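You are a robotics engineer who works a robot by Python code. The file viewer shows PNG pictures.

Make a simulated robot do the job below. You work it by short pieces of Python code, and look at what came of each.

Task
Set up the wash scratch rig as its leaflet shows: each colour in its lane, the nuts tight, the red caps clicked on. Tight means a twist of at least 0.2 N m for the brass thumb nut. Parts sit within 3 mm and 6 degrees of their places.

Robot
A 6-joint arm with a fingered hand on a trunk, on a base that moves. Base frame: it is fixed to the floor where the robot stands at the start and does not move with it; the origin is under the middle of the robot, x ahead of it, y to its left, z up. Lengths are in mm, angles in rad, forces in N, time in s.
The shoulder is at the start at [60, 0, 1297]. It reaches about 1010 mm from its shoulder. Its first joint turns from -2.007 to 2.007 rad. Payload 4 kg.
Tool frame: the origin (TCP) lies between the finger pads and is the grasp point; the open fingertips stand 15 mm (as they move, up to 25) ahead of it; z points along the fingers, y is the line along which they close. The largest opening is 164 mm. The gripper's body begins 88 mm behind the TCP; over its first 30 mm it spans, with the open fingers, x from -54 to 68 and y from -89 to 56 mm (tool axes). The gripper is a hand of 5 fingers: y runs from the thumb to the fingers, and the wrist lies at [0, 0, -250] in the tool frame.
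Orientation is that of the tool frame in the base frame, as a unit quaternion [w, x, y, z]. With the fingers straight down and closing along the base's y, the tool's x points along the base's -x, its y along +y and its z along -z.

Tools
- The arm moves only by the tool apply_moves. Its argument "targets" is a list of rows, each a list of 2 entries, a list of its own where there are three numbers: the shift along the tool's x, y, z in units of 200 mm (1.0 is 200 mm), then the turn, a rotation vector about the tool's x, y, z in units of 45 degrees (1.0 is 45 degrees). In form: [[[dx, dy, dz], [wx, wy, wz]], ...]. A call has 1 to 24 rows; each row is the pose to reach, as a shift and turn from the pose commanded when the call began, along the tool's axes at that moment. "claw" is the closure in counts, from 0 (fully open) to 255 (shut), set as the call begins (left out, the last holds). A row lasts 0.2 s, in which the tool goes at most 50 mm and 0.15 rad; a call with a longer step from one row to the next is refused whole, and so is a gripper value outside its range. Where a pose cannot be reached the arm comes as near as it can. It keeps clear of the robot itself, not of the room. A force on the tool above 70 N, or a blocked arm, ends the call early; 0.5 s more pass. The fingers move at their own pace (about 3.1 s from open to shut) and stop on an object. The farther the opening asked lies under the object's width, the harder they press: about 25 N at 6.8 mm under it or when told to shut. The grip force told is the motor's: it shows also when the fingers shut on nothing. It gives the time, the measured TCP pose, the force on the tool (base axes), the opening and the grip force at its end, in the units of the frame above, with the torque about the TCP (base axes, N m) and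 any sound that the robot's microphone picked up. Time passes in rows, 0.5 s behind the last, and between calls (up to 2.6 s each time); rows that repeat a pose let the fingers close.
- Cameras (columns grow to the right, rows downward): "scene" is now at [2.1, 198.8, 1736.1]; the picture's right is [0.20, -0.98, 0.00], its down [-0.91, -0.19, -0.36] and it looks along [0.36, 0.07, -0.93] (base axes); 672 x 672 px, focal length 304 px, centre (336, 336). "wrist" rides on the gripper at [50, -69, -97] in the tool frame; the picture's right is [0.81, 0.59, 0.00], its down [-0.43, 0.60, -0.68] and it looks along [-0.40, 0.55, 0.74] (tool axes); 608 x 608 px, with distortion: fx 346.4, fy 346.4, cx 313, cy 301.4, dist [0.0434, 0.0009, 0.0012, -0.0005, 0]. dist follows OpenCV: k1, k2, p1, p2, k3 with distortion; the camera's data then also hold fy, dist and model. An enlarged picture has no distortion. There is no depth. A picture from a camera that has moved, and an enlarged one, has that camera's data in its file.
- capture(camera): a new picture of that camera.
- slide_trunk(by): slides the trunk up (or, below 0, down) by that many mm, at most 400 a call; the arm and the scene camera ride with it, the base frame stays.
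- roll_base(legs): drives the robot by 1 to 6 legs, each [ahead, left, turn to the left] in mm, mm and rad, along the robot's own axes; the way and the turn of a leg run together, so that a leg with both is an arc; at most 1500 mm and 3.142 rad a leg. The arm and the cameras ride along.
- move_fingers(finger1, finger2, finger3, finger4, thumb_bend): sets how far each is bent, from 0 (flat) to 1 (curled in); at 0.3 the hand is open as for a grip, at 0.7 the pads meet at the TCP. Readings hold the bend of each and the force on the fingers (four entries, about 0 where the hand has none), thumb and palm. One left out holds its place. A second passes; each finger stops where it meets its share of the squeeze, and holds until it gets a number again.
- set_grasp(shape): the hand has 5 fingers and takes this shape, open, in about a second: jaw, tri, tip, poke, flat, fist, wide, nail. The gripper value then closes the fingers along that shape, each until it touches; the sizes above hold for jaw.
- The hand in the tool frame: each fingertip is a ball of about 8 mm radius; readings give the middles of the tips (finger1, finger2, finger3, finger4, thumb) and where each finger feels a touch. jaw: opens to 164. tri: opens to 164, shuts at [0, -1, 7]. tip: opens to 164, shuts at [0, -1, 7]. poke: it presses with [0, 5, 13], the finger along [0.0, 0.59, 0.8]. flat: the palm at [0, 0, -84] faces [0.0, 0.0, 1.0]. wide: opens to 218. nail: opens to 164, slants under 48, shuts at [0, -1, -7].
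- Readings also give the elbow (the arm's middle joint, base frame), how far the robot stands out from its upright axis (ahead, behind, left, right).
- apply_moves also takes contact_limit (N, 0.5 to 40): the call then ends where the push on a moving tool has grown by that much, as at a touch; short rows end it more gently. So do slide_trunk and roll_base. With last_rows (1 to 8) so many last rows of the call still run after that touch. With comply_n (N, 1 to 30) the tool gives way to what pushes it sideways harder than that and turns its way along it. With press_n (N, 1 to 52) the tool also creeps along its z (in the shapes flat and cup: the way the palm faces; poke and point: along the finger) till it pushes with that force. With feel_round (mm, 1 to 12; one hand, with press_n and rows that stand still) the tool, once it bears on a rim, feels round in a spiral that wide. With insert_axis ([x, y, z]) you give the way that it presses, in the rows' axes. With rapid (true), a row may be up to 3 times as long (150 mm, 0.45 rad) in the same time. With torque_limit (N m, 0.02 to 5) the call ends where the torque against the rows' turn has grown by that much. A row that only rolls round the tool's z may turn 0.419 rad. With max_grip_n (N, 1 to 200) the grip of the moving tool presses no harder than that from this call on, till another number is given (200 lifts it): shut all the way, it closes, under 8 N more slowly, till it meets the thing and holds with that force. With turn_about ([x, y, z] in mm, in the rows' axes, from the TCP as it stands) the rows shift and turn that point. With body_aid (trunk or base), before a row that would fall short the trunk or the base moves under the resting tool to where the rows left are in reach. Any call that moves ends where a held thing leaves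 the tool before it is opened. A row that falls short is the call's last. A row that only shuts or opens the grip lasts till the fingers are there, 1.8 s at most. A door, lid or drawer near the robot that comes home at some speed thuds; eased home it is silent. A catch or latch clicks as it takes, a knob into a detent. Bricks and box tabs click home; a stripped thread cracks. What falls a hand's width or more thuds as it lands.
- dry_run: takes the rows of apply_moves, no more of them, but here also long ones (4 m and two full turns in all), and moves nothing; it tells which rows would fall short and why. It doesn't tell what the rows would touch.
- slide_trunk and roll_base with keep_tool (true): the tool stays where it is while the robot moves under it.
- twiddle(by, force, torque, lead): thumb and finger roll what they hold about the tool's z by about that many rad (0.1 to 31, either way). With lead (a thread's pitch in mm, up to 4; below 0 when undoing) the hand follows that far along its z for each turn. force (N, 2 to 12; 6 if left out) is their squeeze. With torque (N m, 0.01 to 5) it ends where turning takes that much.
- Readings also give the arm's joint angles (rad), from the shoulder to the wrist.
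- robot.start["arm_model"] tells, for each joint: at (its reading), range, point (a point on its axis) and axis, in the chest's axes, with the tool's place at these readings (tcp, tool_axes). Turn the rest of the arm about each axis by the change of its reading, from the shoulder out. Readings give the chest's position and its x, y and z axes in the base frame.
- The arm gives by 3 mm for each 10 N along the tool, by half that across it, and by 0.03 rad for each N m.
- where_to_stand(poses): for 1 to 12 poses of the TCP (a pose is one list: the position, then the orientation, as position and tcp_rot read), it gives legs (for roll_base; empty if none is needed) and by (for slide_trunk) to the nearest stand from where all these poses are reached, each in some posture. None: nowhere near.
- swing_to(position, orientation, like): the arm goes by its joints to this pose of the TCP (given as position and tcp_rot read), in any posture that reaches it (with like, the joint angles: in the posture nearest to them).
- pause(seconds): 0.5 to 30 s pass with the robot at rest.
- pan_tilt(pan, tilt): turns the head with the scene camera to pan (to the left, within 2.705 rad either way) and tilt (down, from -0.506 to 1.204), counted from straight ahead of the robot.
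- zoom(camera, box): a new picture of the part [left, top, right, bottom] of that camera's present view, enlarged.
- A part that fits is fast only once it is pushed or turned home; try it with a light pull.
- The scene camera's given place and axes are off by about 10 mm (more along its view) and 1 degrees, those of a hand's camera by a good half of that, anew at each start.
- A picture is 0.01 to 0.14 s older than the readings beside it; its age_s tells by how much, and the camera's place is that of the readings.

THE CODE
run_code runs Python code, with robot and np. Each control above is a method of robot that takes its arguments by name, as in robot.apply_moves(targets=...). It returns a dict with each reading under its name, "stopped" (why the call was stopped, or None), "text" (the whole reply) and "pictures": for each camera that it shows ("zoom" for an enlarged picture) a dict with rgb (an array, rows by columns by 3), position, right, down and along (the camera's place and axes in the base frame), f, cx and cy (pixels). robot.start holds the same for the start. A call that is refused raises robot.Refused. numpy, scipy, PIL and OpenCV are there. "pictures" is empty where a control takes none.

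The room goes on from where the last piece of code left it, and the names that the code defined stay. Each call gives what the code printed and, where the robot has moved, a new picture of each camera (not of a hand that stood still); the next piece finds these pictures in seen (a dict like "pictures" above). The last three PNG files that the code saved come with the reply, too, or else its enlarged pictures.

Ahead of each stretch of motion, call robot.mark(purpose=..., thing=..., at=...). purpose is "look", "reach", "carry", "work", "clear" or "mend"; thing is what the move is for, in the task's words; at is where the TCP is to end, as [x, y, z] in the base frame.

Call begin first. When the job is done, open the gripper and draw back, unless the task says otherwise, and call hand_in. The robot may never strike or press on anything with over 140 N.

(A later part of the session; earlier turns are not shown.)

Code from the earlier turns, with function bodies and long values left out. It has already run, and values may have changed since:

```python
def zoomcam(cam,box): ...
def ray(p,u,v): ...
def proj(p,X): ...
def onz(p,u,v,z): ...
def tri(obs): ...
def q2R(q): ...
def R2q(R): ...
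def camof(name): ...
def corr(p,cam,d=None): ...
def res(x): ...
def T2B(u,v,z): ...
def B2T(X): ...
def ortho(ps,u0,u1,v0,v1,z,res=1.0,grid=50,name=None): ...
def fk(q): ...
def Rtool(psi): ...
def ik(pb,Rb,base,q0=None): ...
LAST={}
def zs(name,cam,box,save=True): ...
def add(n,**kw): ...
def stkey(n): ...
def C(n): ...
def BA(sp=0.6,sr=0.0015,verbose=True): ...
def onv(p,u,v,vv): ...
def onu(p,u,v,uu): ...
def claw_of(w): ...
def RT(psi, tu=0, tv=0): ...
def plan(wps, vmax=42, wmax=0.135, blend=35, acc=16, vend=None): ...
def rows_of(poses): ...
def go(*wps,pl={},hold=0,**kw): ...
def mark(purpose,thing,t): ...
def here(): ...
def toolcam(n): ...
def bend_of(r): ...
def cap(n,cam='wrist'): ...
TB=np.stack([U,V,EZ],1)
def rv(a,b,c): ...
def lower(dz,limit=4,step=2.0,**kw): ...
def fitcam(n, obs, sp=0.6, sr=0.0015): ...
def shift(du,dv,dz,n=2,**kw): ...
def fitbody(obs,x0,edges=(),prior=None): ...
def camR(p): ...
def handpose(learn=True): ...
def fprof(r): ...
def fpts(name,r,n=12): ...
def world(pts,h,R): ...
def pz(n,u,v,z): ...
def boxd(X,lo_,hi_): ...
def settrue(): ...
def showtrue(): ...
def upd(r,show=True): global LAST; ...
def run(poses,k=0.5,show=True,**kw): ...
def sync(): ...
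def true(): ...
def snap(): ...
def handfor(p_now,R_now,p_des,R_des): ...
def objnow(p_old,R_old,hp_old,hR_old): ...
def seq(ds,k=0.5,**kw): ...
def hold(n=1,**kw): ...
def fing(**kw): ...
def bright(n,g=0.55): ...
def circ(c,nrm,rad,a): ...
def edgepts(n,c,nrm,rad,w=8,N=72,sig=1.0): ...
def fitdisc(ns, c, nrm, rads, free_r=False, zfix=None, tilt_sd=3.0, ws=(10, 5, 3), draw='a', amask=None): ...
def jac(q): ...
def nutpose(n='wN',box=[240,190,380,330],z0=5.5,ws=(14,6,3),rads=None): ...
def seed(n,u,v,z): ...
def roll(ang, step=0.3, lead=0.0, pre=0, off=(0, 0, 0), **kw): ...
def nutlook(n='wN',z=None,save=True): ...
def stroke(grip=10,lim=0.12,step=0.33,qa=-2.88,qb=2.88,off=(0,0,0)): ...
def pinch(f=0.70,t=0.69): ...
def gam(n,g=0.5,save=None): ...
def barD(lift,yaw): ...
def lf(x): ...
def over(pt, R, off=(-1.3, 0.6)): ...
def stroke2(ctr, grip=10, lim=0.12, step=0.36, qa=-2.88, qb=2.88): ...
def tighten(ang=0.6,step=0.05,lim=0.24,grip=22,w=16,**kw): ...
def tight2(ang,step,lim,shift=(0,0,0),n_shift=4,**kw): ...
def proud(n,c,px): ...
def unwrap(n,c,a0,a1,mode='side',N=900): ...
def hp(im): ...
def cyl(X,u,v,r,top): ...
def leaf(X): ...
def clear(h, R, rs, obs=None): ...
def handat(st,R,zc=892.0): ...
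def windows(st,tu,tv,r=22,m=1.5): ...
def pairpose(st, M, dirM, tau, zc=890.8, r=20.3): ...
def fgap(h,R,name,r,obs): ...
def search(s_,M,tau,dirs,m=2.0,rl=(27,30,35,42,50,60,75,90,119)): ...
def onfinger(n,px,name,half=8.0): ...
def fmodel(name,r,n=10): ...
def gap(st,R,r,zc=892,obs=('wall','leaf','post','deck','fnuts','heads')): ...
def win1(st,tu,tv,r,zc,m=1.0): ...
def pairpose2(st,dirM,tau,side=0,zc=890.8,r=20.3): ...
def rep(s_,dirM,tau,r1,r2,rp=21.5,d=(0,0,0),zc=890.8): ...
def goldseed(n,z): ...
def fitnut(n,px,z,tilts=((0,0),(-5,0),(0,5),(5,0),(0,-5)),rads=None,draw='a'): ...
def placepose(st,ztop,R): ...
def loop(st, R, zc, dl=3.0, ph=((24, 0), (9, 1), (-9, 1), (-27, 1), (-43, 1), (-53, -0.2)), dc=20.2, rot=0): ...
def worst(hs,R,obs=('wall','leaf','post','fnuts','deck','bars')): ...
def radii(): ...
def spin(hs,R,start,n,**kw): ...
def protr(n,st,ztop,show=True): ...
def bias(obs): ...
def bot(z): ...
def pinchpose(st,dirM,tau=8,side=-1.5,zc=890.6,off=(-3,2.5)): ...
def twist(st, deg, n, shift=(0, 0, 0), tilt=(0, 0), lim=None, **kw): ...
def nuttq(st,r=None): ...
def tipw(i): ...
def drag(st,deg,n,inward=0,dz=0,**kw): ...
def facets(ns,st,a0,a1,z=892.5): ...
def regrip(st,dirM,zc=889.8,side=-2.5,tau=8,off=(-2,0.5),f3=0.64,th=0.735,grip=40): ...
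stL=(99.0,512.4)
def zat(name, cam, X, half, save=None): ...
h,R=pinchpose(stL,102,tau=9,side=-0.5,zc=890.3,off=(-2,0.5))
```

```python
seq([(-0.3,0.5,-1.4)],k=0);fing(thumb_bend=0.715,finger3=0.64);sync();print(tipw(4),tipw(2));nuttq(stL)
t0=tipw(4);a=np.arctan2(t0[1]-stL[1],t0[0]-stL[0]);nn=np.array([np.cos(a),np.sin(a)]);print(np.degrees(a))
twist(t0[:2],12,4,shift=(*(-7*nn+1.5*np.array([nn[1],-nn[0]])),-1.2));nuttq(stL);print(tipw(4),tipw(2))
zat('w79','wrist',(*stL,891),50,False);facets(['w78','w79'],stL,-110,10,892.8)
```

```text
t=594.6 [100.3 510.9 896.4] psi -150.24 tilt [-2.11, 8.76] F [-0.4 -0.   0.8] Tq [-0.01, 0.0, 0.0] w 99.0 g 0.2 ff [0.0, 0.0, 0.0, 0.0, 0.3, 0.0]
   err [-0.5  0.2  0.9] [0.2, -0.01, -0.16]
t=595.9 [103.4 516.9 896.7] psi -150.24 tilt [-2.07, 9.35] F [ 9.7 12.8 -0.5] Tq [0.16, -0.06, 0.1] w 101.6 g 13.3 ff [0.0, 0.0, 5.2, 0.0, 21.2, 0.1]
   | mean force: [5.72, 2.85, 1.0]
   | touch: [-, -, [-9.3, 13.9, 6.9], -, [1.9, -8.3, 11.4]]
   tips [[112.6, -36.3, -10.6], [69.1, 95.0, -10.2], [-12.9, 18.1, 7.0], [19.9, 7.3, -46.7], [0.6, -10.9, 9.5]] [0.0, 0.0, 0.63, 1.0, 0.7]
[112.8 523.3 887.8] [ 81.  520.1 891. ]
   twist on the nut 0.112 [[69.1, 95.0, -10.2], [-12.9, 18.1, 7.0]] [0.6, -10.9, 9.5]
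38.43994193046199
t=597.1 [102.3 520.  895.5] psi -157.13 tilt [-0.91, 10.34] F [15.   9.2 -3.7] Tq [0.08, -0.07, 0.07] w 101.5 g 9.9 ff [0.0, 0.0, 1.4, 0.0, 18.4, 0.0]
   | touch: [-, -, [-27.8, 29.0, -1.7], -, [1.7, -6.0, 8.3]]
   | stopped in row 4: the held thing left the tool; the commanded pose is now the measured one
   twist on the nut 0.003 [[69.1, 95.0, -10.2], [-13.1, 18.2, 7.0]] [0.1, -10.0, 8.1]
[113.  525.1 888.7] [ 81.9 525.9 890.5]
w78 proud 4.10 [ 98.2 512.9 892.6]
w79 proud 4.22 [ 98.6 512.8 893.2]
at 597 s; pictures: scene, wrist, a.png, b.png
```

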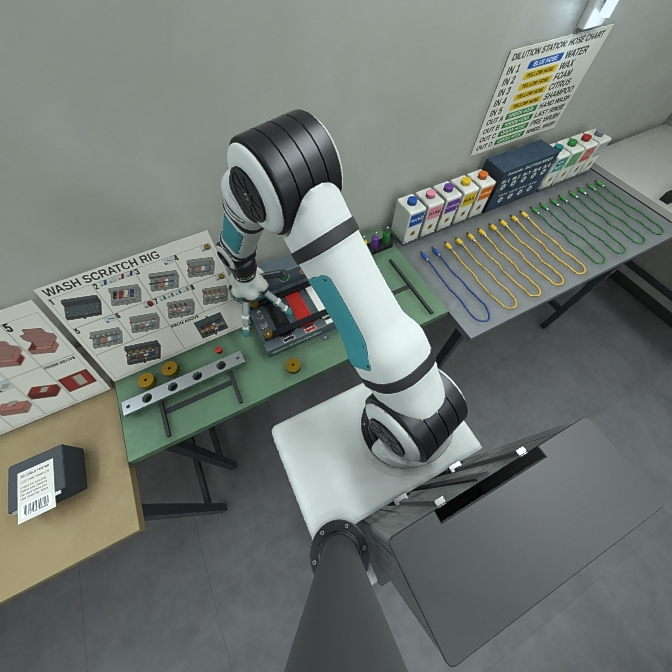

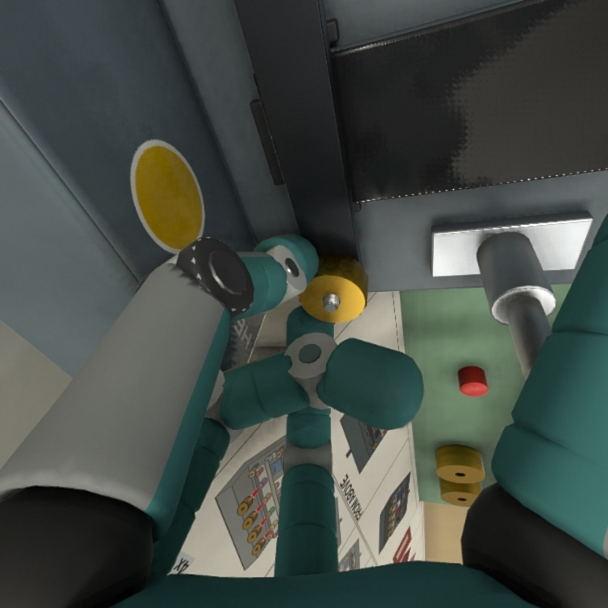

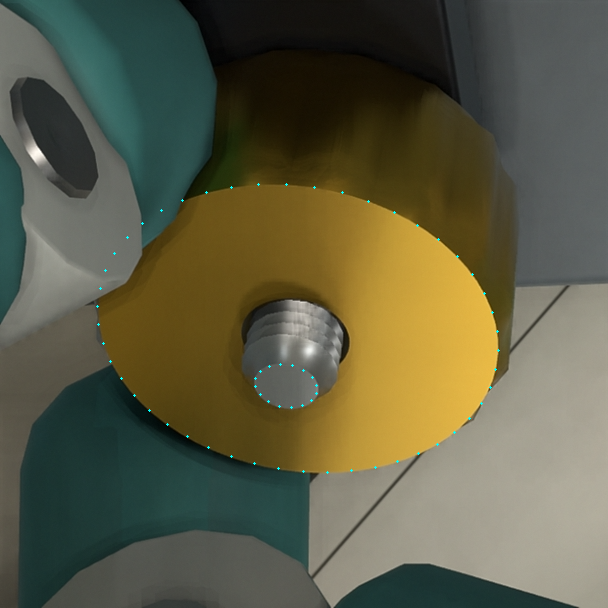

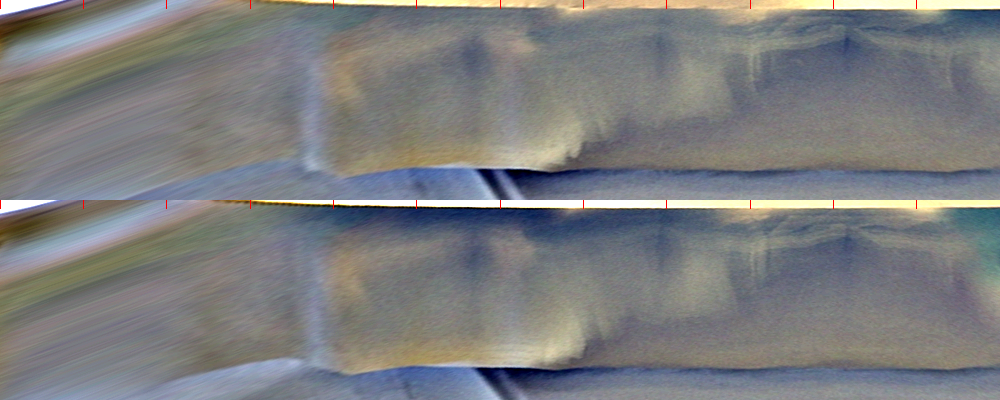

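```python
def pushto(st,N,Ft,Fz=1,n=3,c=0.55):
    sync();t0=tipw(4);a=np.arctan2(t0[1]-st[1],t0[0]-st[0]);nn=np.array([np.cos(a),np.sin(a)]);tt=np.array([-nn[1],nn[0]]);F=B2T(LAST['ft_force'])
    d=np.r_[-c*(N*nn+Ft*tt-F[:2]),-0.3*(Fz-F[2])];print('   move',d)
    seq([tuple(d*i/n) for i in range(1,n+1)],k=0);sync();nuttq(st)
    t0=tipw(4);a=np.arctan2(t0[1]-st[1],t0[0]-st[0]);nn=np.array([np.cos(a),np.sin(a)]);tt=np.array([-nn[1],nn[0]]);F=B2T(LAST['ft_force'])
    print('   thumb at %.0f deg z %.1f  N %.1f Ft %.1f'%(np.degrees(a),t0[2],F[:2]@nn,F[:2]@tt))
pushto(stL,32,9,n=4)
zat('w80','wrist',(*stL,891),50,False);facets(['w79','w80'],stL,-110,10,892.8)
```

```text
move [ -1.5 -10.5  -1.4]
t=598.6 [ 97.6 515.6 897.4] psi -157.01 tilt [-1.12, 11.11] F [ 8.6 20.  -0.7] Tq [0.27, -0.08, 0.27] w 100.7 g 11.3 ff [0.0, 0.0, 0.0, 0.1, 22.8, 0.0]
   | touch: [-, -, -, -, [3.2, -14.8, 13.4]]
   err [-4.8  6.2  2.7] [0.72, 0.1, 0.19]
   twist on the nut 0.214 [[69.1, 95.0, -10.2], [-11.6, 15.7, 7.1]] [-0.2, -17.8, 9.5]
   thumb at 40 deg z 889.2  N 19.4 Ft 10.0
w79 proud 4.22 [ 98.6 512.8 893.2]
w80 proud 4.19 [ 98.4 512.8 892. ]
at 599 s; pictures: scene, wrist, a.png, b.png
```

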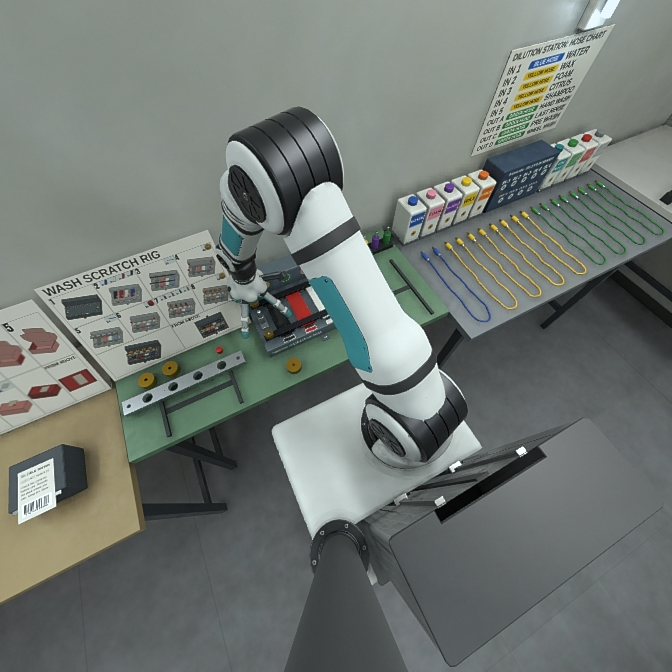

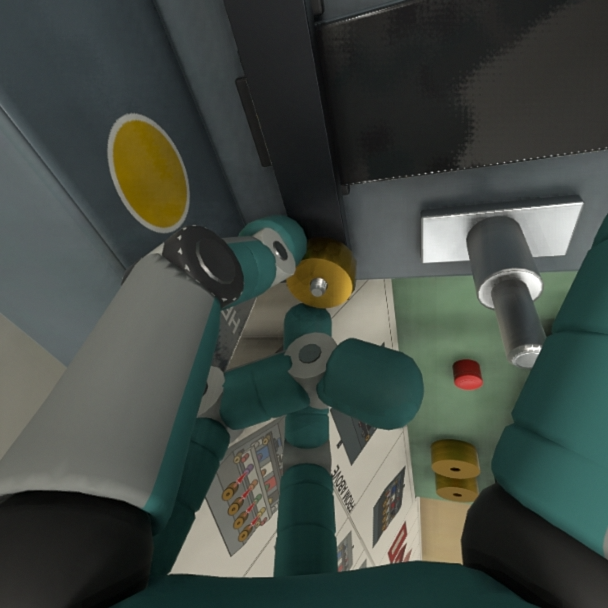

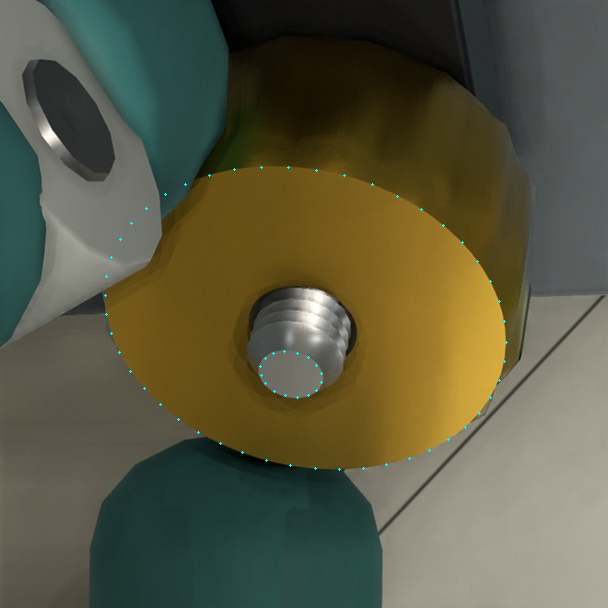

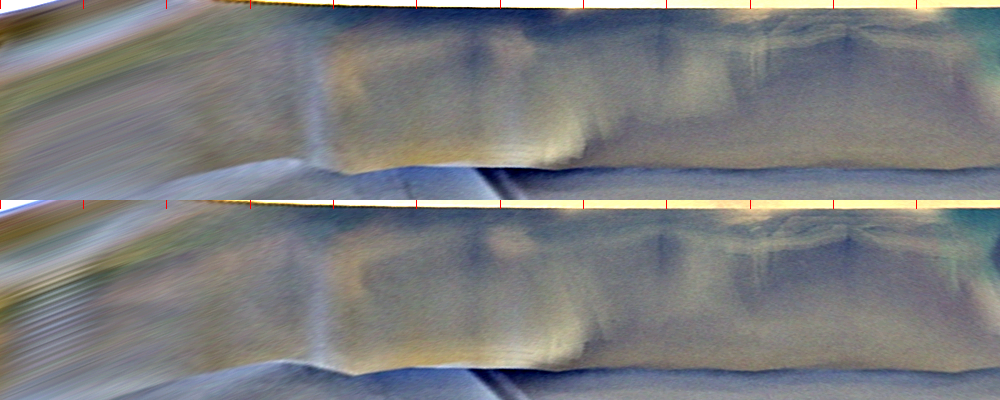

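```python
pushto(stL,24,13,Fz=-0.7,n=2)
zat('w81','wrist',(*stL,891),50,False);facets(['w80','w81'],stL,-110,10,892.3)
```

```text
move [-0.9 -2.9 -0. ]
t=599.5 [ 97.6 516.3 898.3] psi -156.88 tilt [-1.11, 11.44] F [ 8.7 25.3  1.6] Tq [0.33, -0.06, 0.35] w 100.7 g 14.7 ff [0.0, 0.0, 0.0, 0.1, 30.2, 0.0]
   | touch: [-, -, -, -, [2.7, -14.3, 13.2]]
   err [0.9 3.6 0.9] [0.34, -0.04, 0.15]
   twist on the nut 0.281 [[69.1, 95.0, -10.2], [-11.6, 15.7, 7.1]] [-0.2, -17.8, 9.5]
   thumb at 41 deg z 890.1  N 23.3 Ft 13.3
w80 proud 4.22 [ 98.4 512.8 892. ]
w81 proud 4.25 [ 98.9 514.1 892.2]
at 599 s; pictures: scene, wrist, a.png, b.png
```

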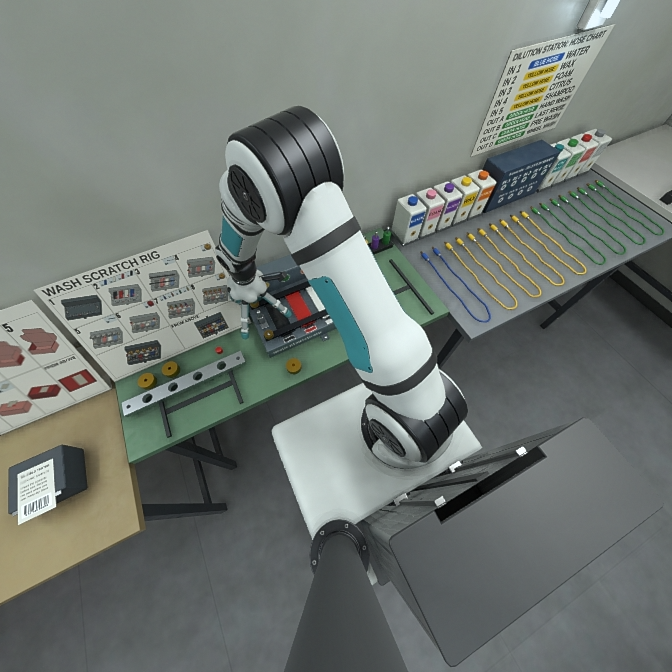

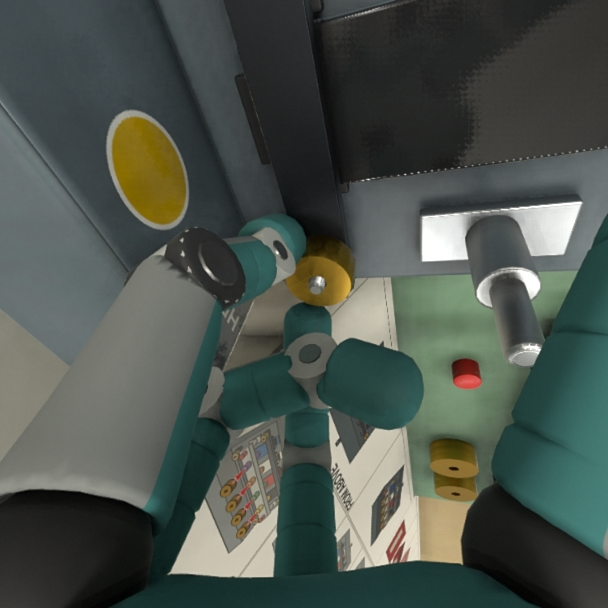

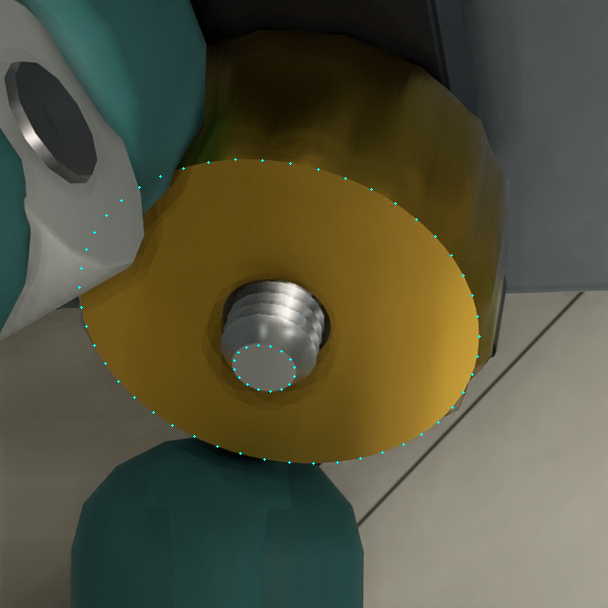

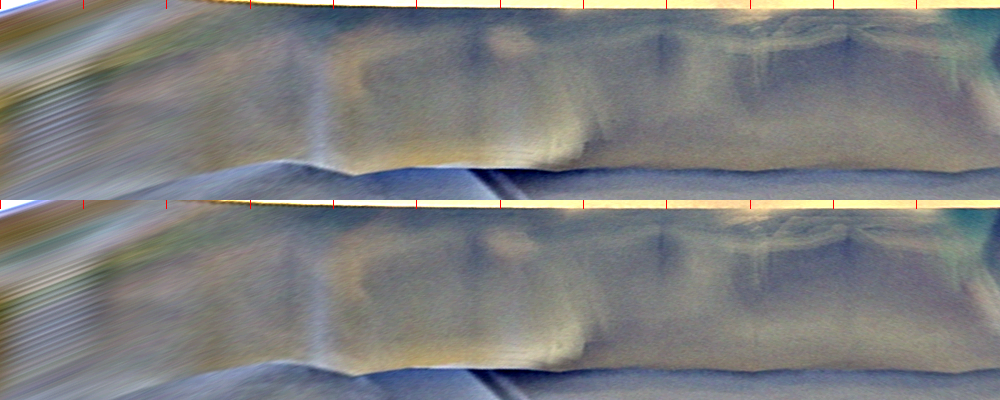

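```python
for dm in (92,96,100):
  for oy in (0.5,3,5):
    h,R=pinchpose(stL,dm,tau=9,side=-0.5,zc=891.3,off=(-0.5,oy))
    Rt=TB.T@R;th=h+Rt@np.array([0,-22,7.3]);f3=h+Rt@np.array([-18,25,7]);thc=h+Rt@np.array([0,-10,9.3])
    print(dm,oy,np.round(h,1),np.round(th,1),'a %.0f'%np.degrees(np.arctan2(th[1]-stL[1],th[0]-stL[0])),'f3 gap %.1f'%(np.linalg.norm(f3[:2]-stL)-20.9),clear(h,R,dict(f1=119,f2=119,f3=31,f4=-1,th=22),['wall','leaf','post','bars']))
```

```text
92 0.5 [ 99.7 511.  898.2] [120.3 519.6 891.8] a 19 f3 gap 9.2 {'wall': (7.4, 'f4'), 'leaf': (-2.7, 'f3'), 'post': (24.1, 'f4'), 'bars': (3.4, 'th')}
92 3 [102.1 511.9 898.3] [122.7 520.5 891.9] a 19 f3 gap 7.2 {'wall': (6.8, 'f4'), 'leaf': (-2.6, 'f3'), 'post': (25.0, 'f4'), 'bars': (3.5, 'th')}
92 5 [104.  512.5 898.3] [124.5 521.1 892. ] a 19 f3 gap 5.6 {'wall': (6.3, 'f4'), 'leaf': (-2.6, 'f3'), 'post': (25.9, 'f4'), 'bars': (3.6, 'th')}
96 0.5 [ 99.8 511.1 898.2] [119.8 521.1 891.8] a 23 f3 gap 9.2 {'wall': (7.5, 'f4'), 'leaf': (-1.0, 'f3'), 'post': (24.4, 'f4'), 'bars': (3.4, 'th')}
96 3 [102.1 512.1 898.3] [122.  522.1 891.9] a 23 f3 gap 7.2 {'wall': (6.7, 'f4'), 'leaf': (-1.0, 'f3'), 'post': (25.6, 'f4'), 'bars': (3.5, 'th')}
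96 5 [103.9 512.9 898.3] [123.9 522.9 892. ] a 23 f3 gap 5.6 {'wall': (6.1, 'f4'), 'leaf': (-0.9, 'f3'), 'post': (26.6, 'f4'), 'bars': (3.6, 'th')}
100 0.5 [ 99.9 511.1 898.2] [119.1 522.5 891.8] a 27 f3 gap 9.2 {'wall': (6.9, 'th'), 'leaf': (0.6, 'f3'), 'post': (25.0, 'f4'), 'bars': (3.4, 'th')}
100 3 [102.1 512.3 898.3] [121.3 523.7 891.9] a 27 f3 gap 7.2 {'wall': (5.8, 'th'), 'leaf': (0.6, 'f3'), 'post': (26.4, 'f4'), 'bars': (3.5, 'th')}
100 5 [103.9 513.2 898.3] [123.1 524.6 892. ] a 27 f3 gap 5.6 {'wall': (4.9, 'th'), 'leaf': (0.7, 'f3'), 'post': (27.5, 'f2'), 'bars': (3.6, 'th')}
at 599 s; pictures: none, as the robot has not moved
```

```python
fing(thumb_bend=0.66,finger3=0.62);sync();F=B2T(LAST['ft_force']);print(F,tipw(4),tipw(2))
d=np.r_[0.5*F[:2],2.0]
seq([tuple(d*0.5),tuple(d),tuple(d+[2,-2,0]),tuple(d+[3.5,-4.5,-0.5])],k=0);sync();print(tipw(4),tipw(2));nuttq(stL)
```

```text
t=600.7 [ 98.8 504.6 897.6] psi -157.35 tilt [-0.57, 10.09] F [ 2.5 -1.   6.7] Tq [0.08, -0.28, -0.07] w 99.1 g 3.6 ff [0.0, 0.0, 0.1, 0.0, 7.3, 0.0]
   | mean force: [7.8, 8.3, 2.38]
   | touch: [-, -, -, -, [5.5, -29.1, 18.1]]
   tips [[112.6, -36.3, -10.6], [69.1, 95.0, -10.2], [-14.2, 19.2, 6.9], [19.9, 7.3, -46.7], [-1.0, -26.7, 8.9]] [0.0, 0.0, 0.62, 1.0, 0.63]
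[ 2.5 -1.   6.7] [122.9 517.4 890.6] [ 75.5 511.3 892. ]
t=601.9 [100.8 499.4 897.4] psi -157.28 tilt [-0.76, 10.22] F [0.5 1.8 5.9] Tq [0.08, -0.17, 0.05] w 99.9 g 3.1 ff [0.0, 0.0, 0.0, 0.0, 6.1, 0.1]
   | touch: [-, -, -, -, [5.6, -24.0, 18.1]]
   err [-2.7 -0.2 -1.7] [0.13, 0.17, 0.08]
[120.3 509.4 889.3] [ 77.5 506.1 891.9]
   twist on the nut 0.060 [[69.1, 95.0, -10.2], [-14.2, 19.2, 6.9]] [-0.1, -21.3, 9.5]
at 602 s; pictures: scene, wrist
```

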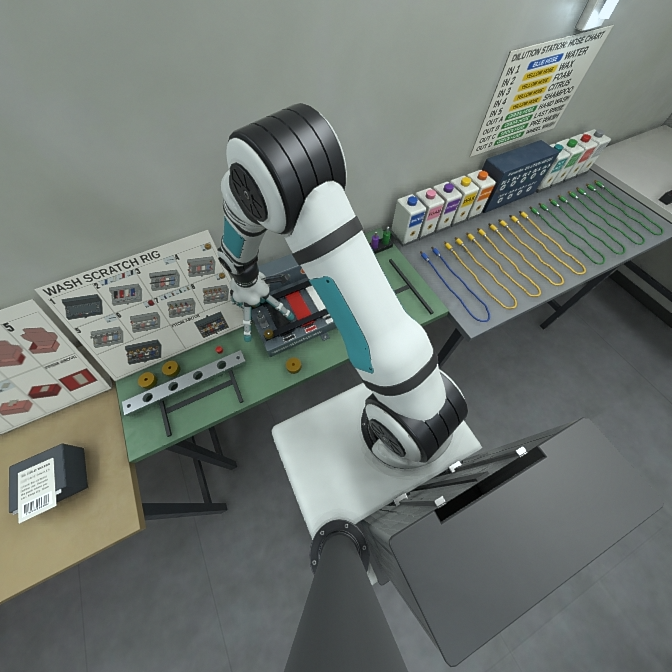

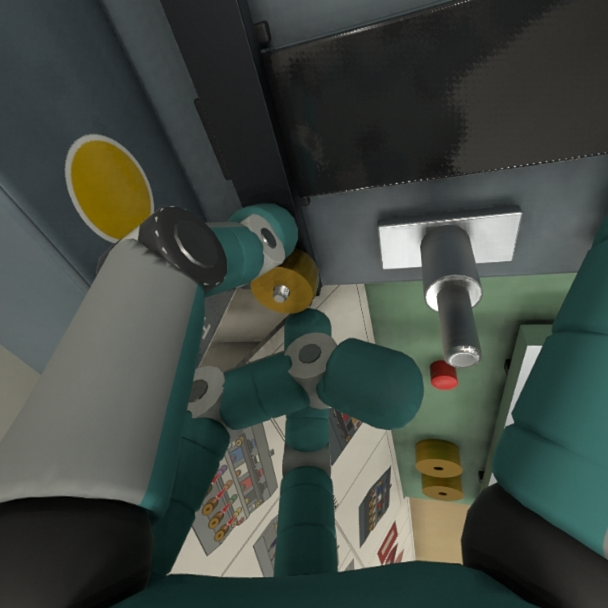

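```python
seq([(1.0,2,3.0),(1.2,7.5,3.2),(0,12.5,3.2)],k=0);sync();print(tipw(4),tipw(2));nuttq(stL)
zat('w82','wrist',(*stL,891),50,False);facets(['w81','w82'],stL,-110,10,892.3)
```

```text
t=603.0 [101.1 511.1 898.7] psi -157.36 tilt [-0.96, 9.99] F [-0.4 -0.1  0.7] Tq [0.0, 0.0, -0.01] w 99.8 g 0.0 ff [0.0, 0.1, 0.1, 0.1, 0.3, 0.0]
   | touch: [-, -, -, -, [5.2, -24.2, 18.9]]
   err [ 0.2 -0.8 -1.9] [-0.23, 0.22, -0.08]
[120.5 520.7 889. ] [ 76.9 517.4 893.6]
   twist on the nut -0.011 [[69.1, 95.0, -10.2], [-14.3, 20.1, 6.5]] [0.4, -21.1, 10.9]
w81 proud 4.25 [ 98.9 514.1 892.2]
w82 proud 4.19 [ 99.  512.8 892.5]
at 603 s; pictures: scene, wrist, a.png, b.png
```

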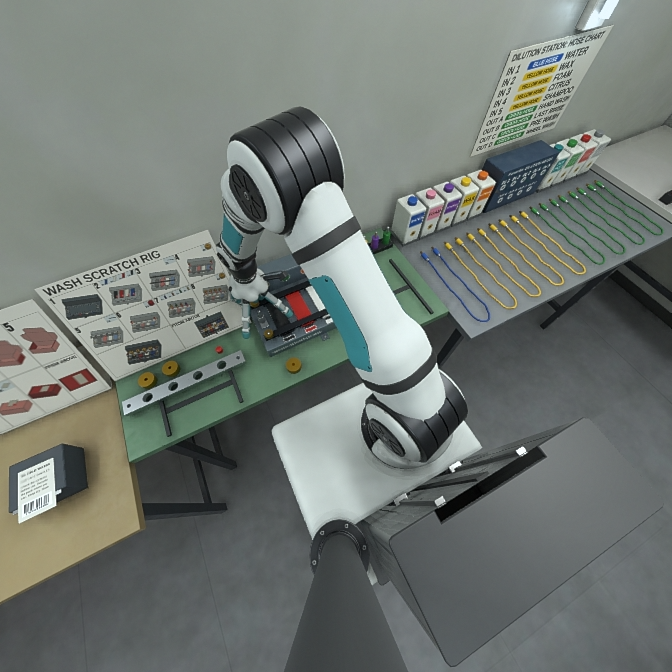

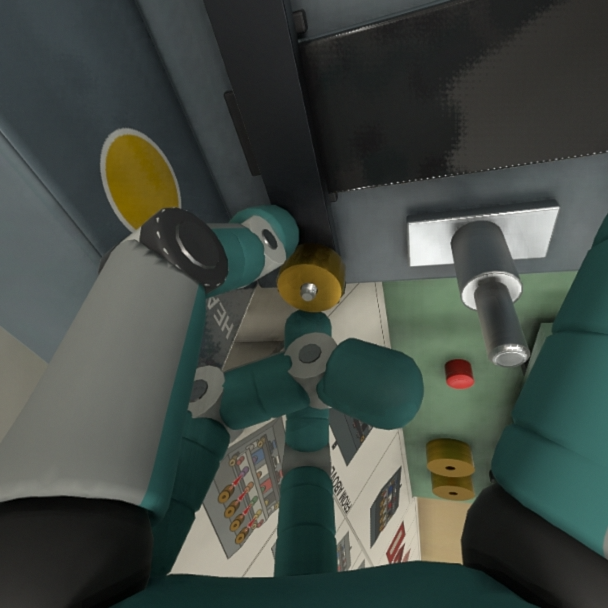

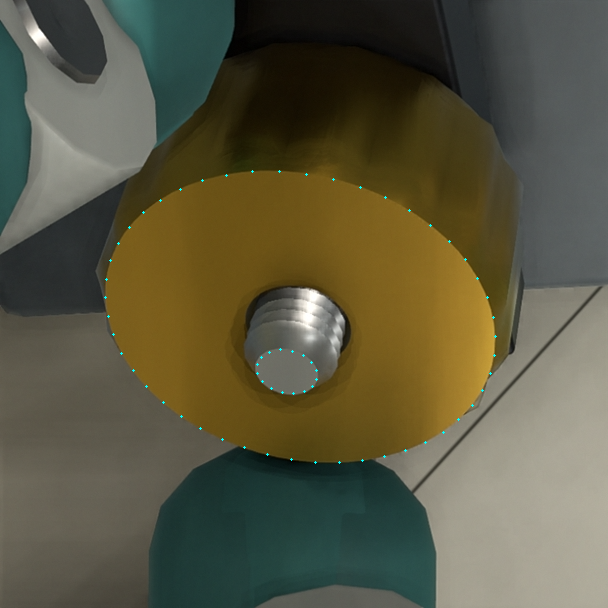

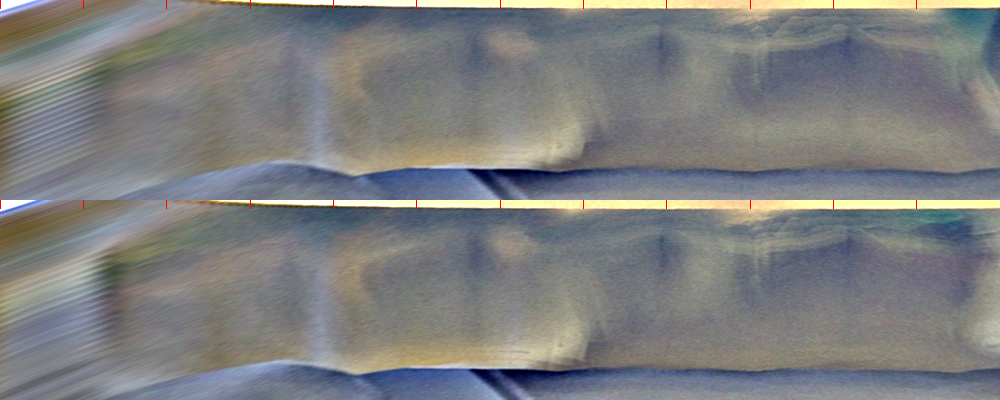

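```python
d=np.array([-11.2,-6.3,0])
seq([(*(d[:2]*0.15),1.5),(*(d[:2]*0.45),1.5),(*(d[:2]*0.75),1.3),(*d[:2],1.1)],k=0);sync();print(tipw(4),tipw(2));nuttq(stL)
```

```text
t=604.3 [ 90.9 505.5 900.4] psi -157.32 tilt [-0.81, 10.08] F [4.6 1.7 2. ] Tq [0.03, -0.08, -0.01] w 99.8 g 3.3 ff [0.1, 0.0, 0.0, 0.0, 5.2, 0.1]
   | touch: [-, -, -, -, [-1.6, -22.4, 12.7]]
   err [1.  0.8 0.6] [0.09, -0.16, 0.03]
[115.7 518.  888.6] [ 66.7 511.9 895.3]
   twist on the nut 0.008 [[69.1, 95.0, -10.2], [-14.3, 20.1, 6.5]] [0.3, -27.0, 13.5]
at 604 s; pictures: scene, wrist
```

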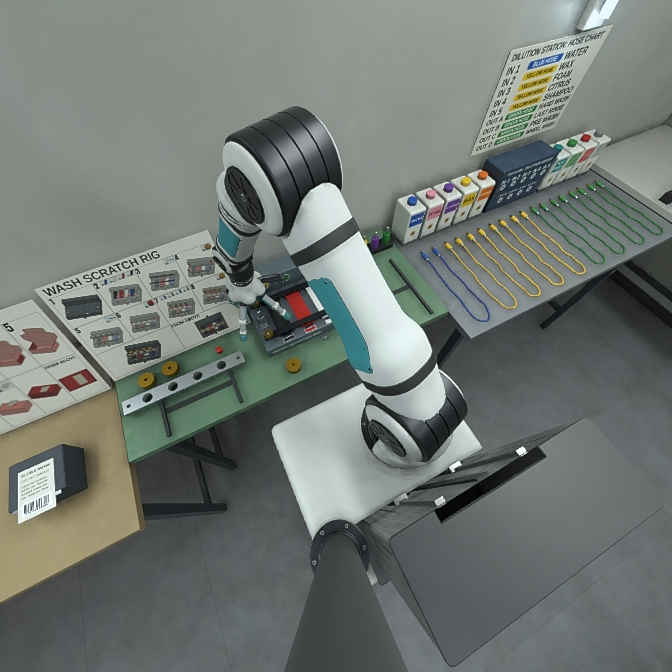

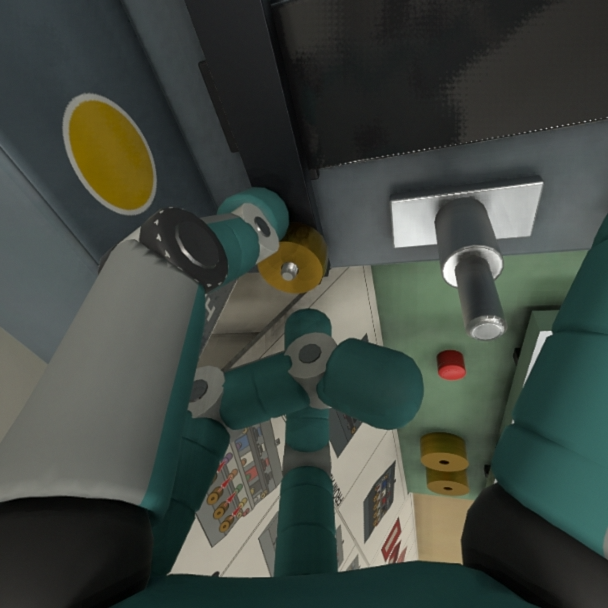

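```python
fing(thumb_bend=0.725);sync();print(tipw(4),tipw(2));nuttq(stL)
zat('w83','wrist',(*stL,891),50,False);facets(['w82','w83'],stL,-110,10,892.6)
```

```text
t=605.3 [ 95.4 506.4 899.3] psi -157.47 tilt [-0.6, 10.11] F [16.8  6.1 -0.5] Tq [0.08, -0.18, -0.07] w 100.0 g 8.4 ff [0.1, 0.0, 0.0, 0.1, 17.0, 0.0]
   | mean force: [12.31, -3.36, 0.56]
   | touch: [-, -, -, -, [-0.5, -18.2, 10.3]]
   tips [[112.6, -36.3, -10.6], [69.1, 95.0, -10.2], [-14.3, 20.1, 6.5], [19.9, 7.3, -46.7], [0.0, -23.1, 10.6]] [0.0, 0.0, 0.62, 1.0, 0.67]
[116.5 517.1 890.2] [ 71.2 512.8 894.1]
   twist on the nut 0.009 [[69.1, 95.0, -10.2], [-14.3, 20.1, 6.5]] [0.0, -23.1, 10.6]
w82 proud 4.19 [ 99.  512.8 892.5]
w83 proud 4.10 [ 98.4 513.  891.3]
at 605 s; pictures: scene, wrist, a.png, b.png
```

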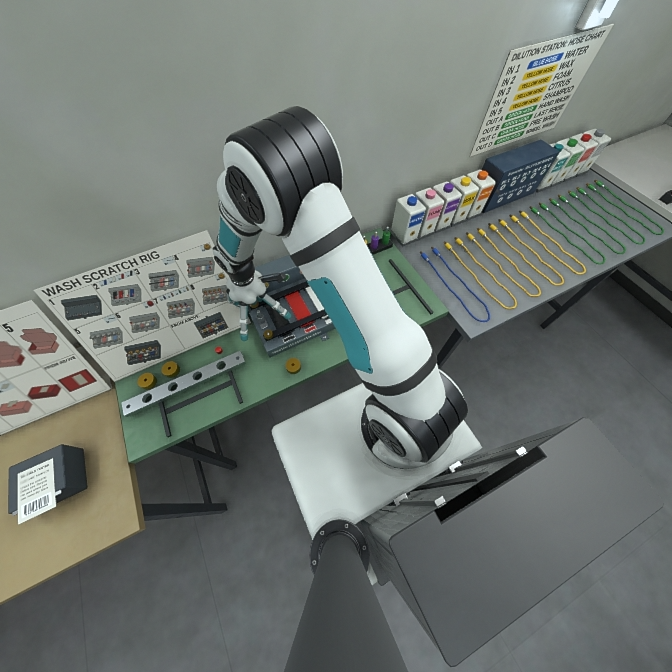

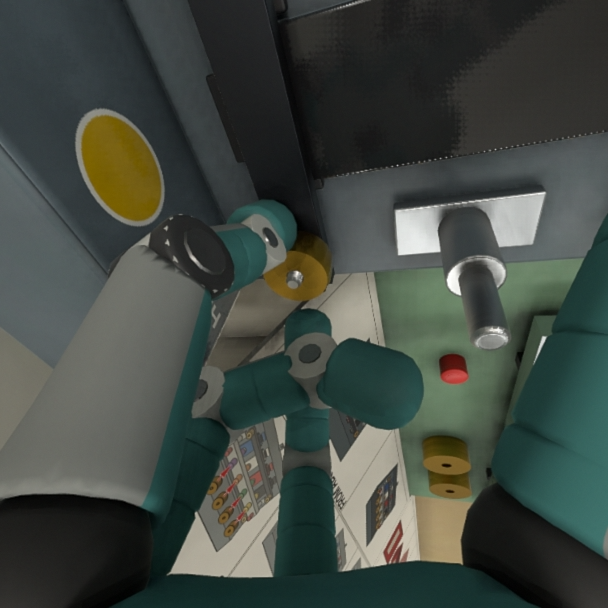

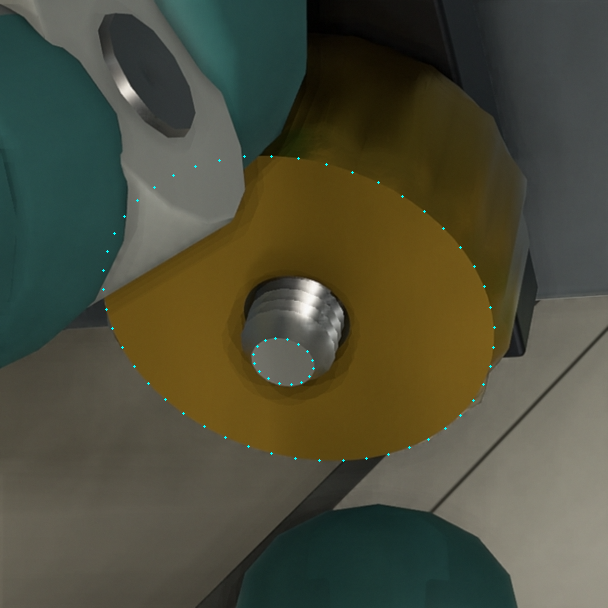

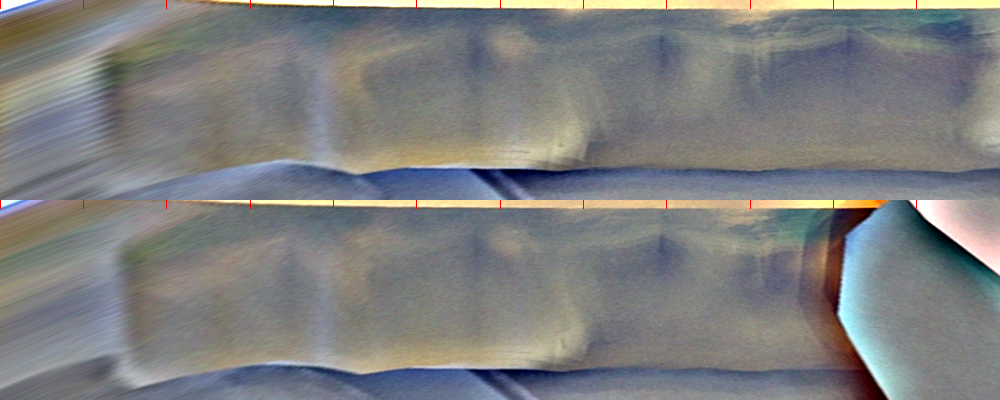

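```python
pushto(stL,29,7,Fz=0,n=3,c=0.45)
zat('w84','wrist',(*stL,891),50,False);facets(['w83','w84'],stL,-110,10,892.3)
```

```text
move [-4.2 -3.6 -0.1]
t=606.1 [ 92.4 504.2 900.2] psi -157.43 tilt [-0.56, 10.16] F [18.   8.4  1.4] Tq [0.1, -0.2, -0.03] w 100.0 g 10.2 ff [0.0, 0.1, 0.1, 0.0, 19.9, 0.1]
   | touch: [-, -, -, -, [-1.3, -21.3, 11.5]]
   err [1.3 1.4 1.1] [0.05, -0.05, 0.04]
   twist on the nut 0.063 [[69.1, 95.0, -10.2], [-14.3, 20.1, 6.5]] [0.5, -25.8, 12.2]
   thumb at 11 deg z 889.7  N 19.2 Ft 4.8
w83 proud 4.10 [ 98.4 512.9 891.3]
w84 proud 4.13 [ 98.6 512.9 891.5]
at 606 s; pictures: scene, wrist, a.png, b.png
```

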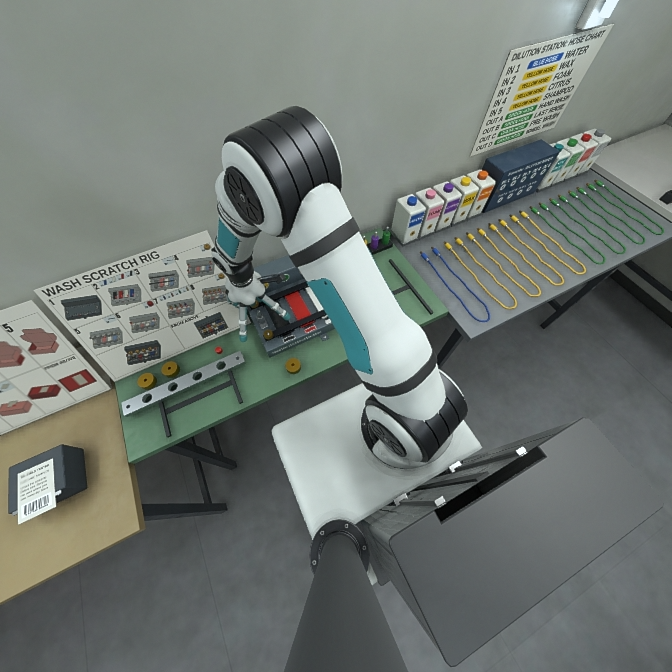

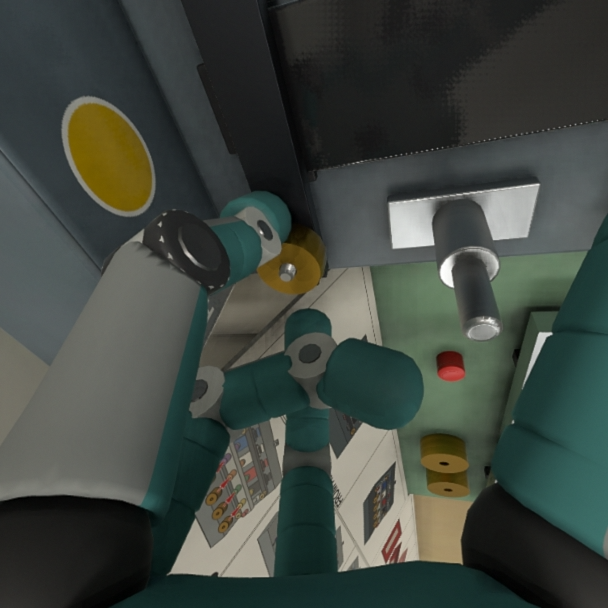

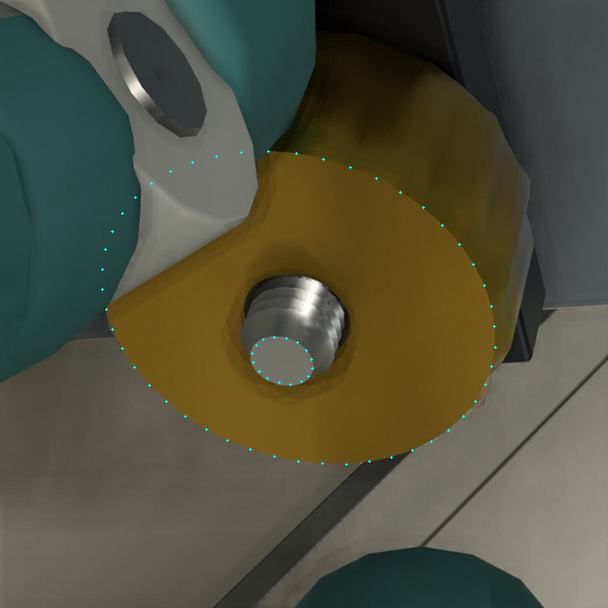

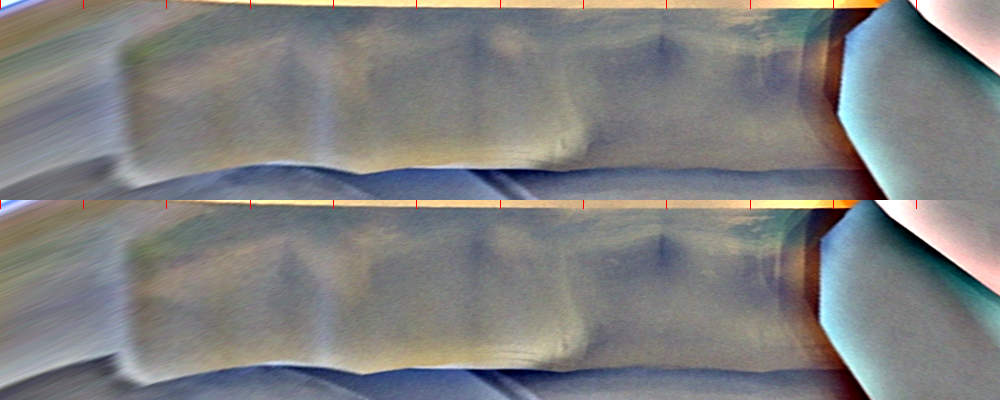

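```python
fing(thumb_bend=0.81);sync();print(tipw(4),tipw(2));nuttq(stL)
zat('w85','wrist',(*stL,891),50,False);facets(['w84','w85'],stL,-110,10,891.8)
```

```text
t=606.9 [ 94.7 504.4 900.2] psi -157.46 tilt [-0.57, 10.28] F [20.8  9.4 -0.5] Tq [0.07, -0.18, -0.03] w 100.0 g 11.5 ff [0.0, 0.1, 0.0, 0.0, 22.6, 0.1]
   | mean force: [20.87, -4.26, 0.17]
   | touch: [-, -, -, -, [-1.5, -19.6, 12.3]]
   tips [[112.6, -36.3, -10.6], [69.1, 95.0, -10.2], [-14.3, 20.1, 6.5], [19.9, 7.3, -46.7], [-0.2, -24.7, 12.5]] [0.0, 0.0, 0.62, 1.0, 0.66]
[117.2 516.3 889.5] [ 70.5 510.9 895. ]
   twist on the nut 0.095 [[69.1, 95.0, -10.2], [-14.3, 20.1, 6.5]] [-0.2, -24.7, 12.5]
w84 proud 4.13 [ 98.6 513.  891.5]
w85 proud 4.22 [100. 513. 892.]
at 607 s; pictures: scene, wrist, a.png, b.png
```

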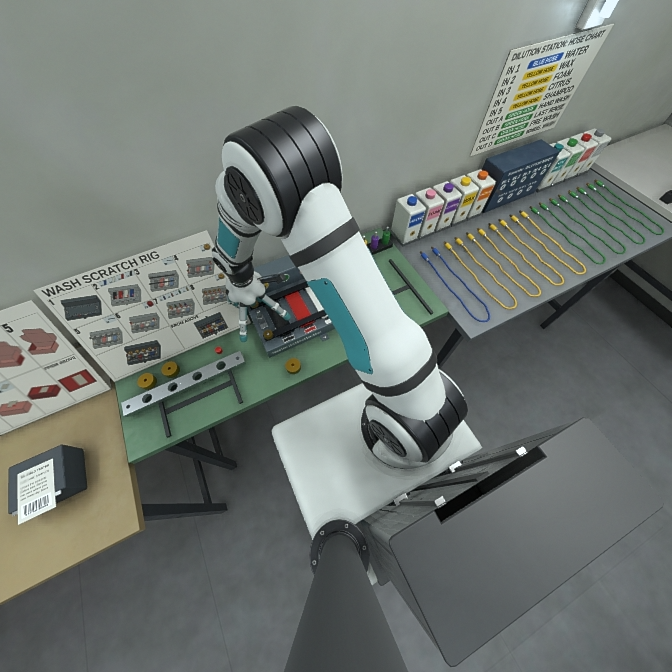

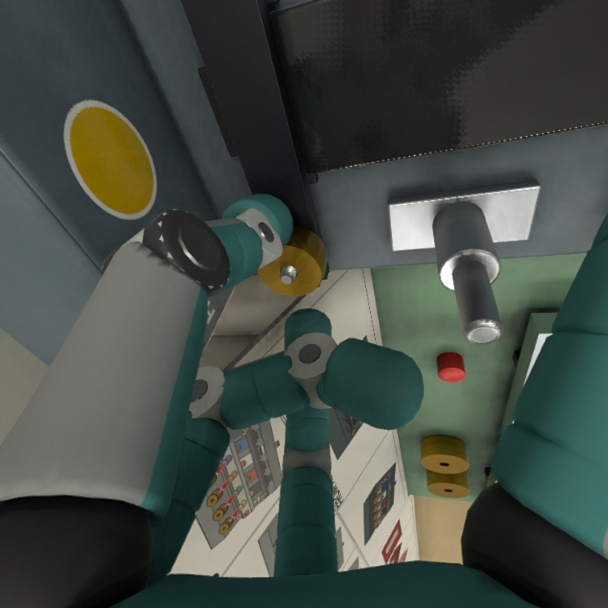

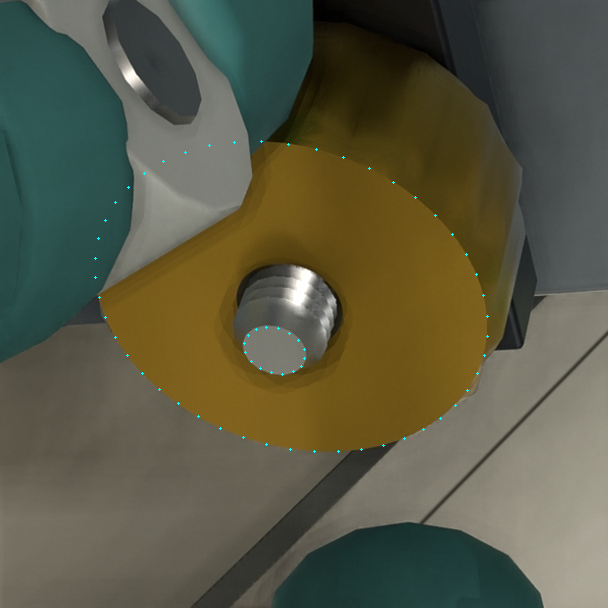

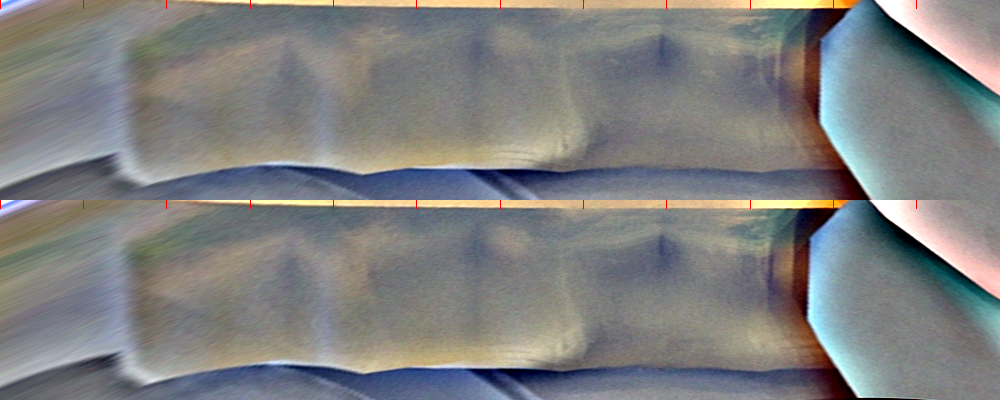

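```python
pushto(stL,31,16,Fz=0,n=4,c=0.55)
zat('w86','wrist',(*stL,891),50,False);facets(['w85','w86'],stL,-110,10,892)
```

```text
move [-3.4 -7.  -0.1]
t=608.1 [ 90.8 490.2 899.9] psi -157.75 tilt [-0.31, 9.65] F [22.5 -1.3  0.7] Tq [0.03, -0.37, -0.36] w 100.1 g 10.5 ff [0.0, 0.1, 0.0, 0.1, 20.9, 0.0]
   | touch: [-, -, -, -, [-4.0, -24.0, 17.2]]
   err [-0.4 -7.2 -0.1] [-0.63, -0.2, -0.33]
   twist on the nut 0.150 [[69.1, 95.0, -10.2], [-14.3, 20.1, 6.5]] [0.1, -22.3, 11.5]
   thumb at -44 deg z 889.9  N 17.2 Ft 14.6
w85 proud 4.22 [100. 513. 892.]
w86 proud -1.00 [ 99.2 512.  892.4]
at 608 s; pictures: scene, wrist, a.png, b.png
```

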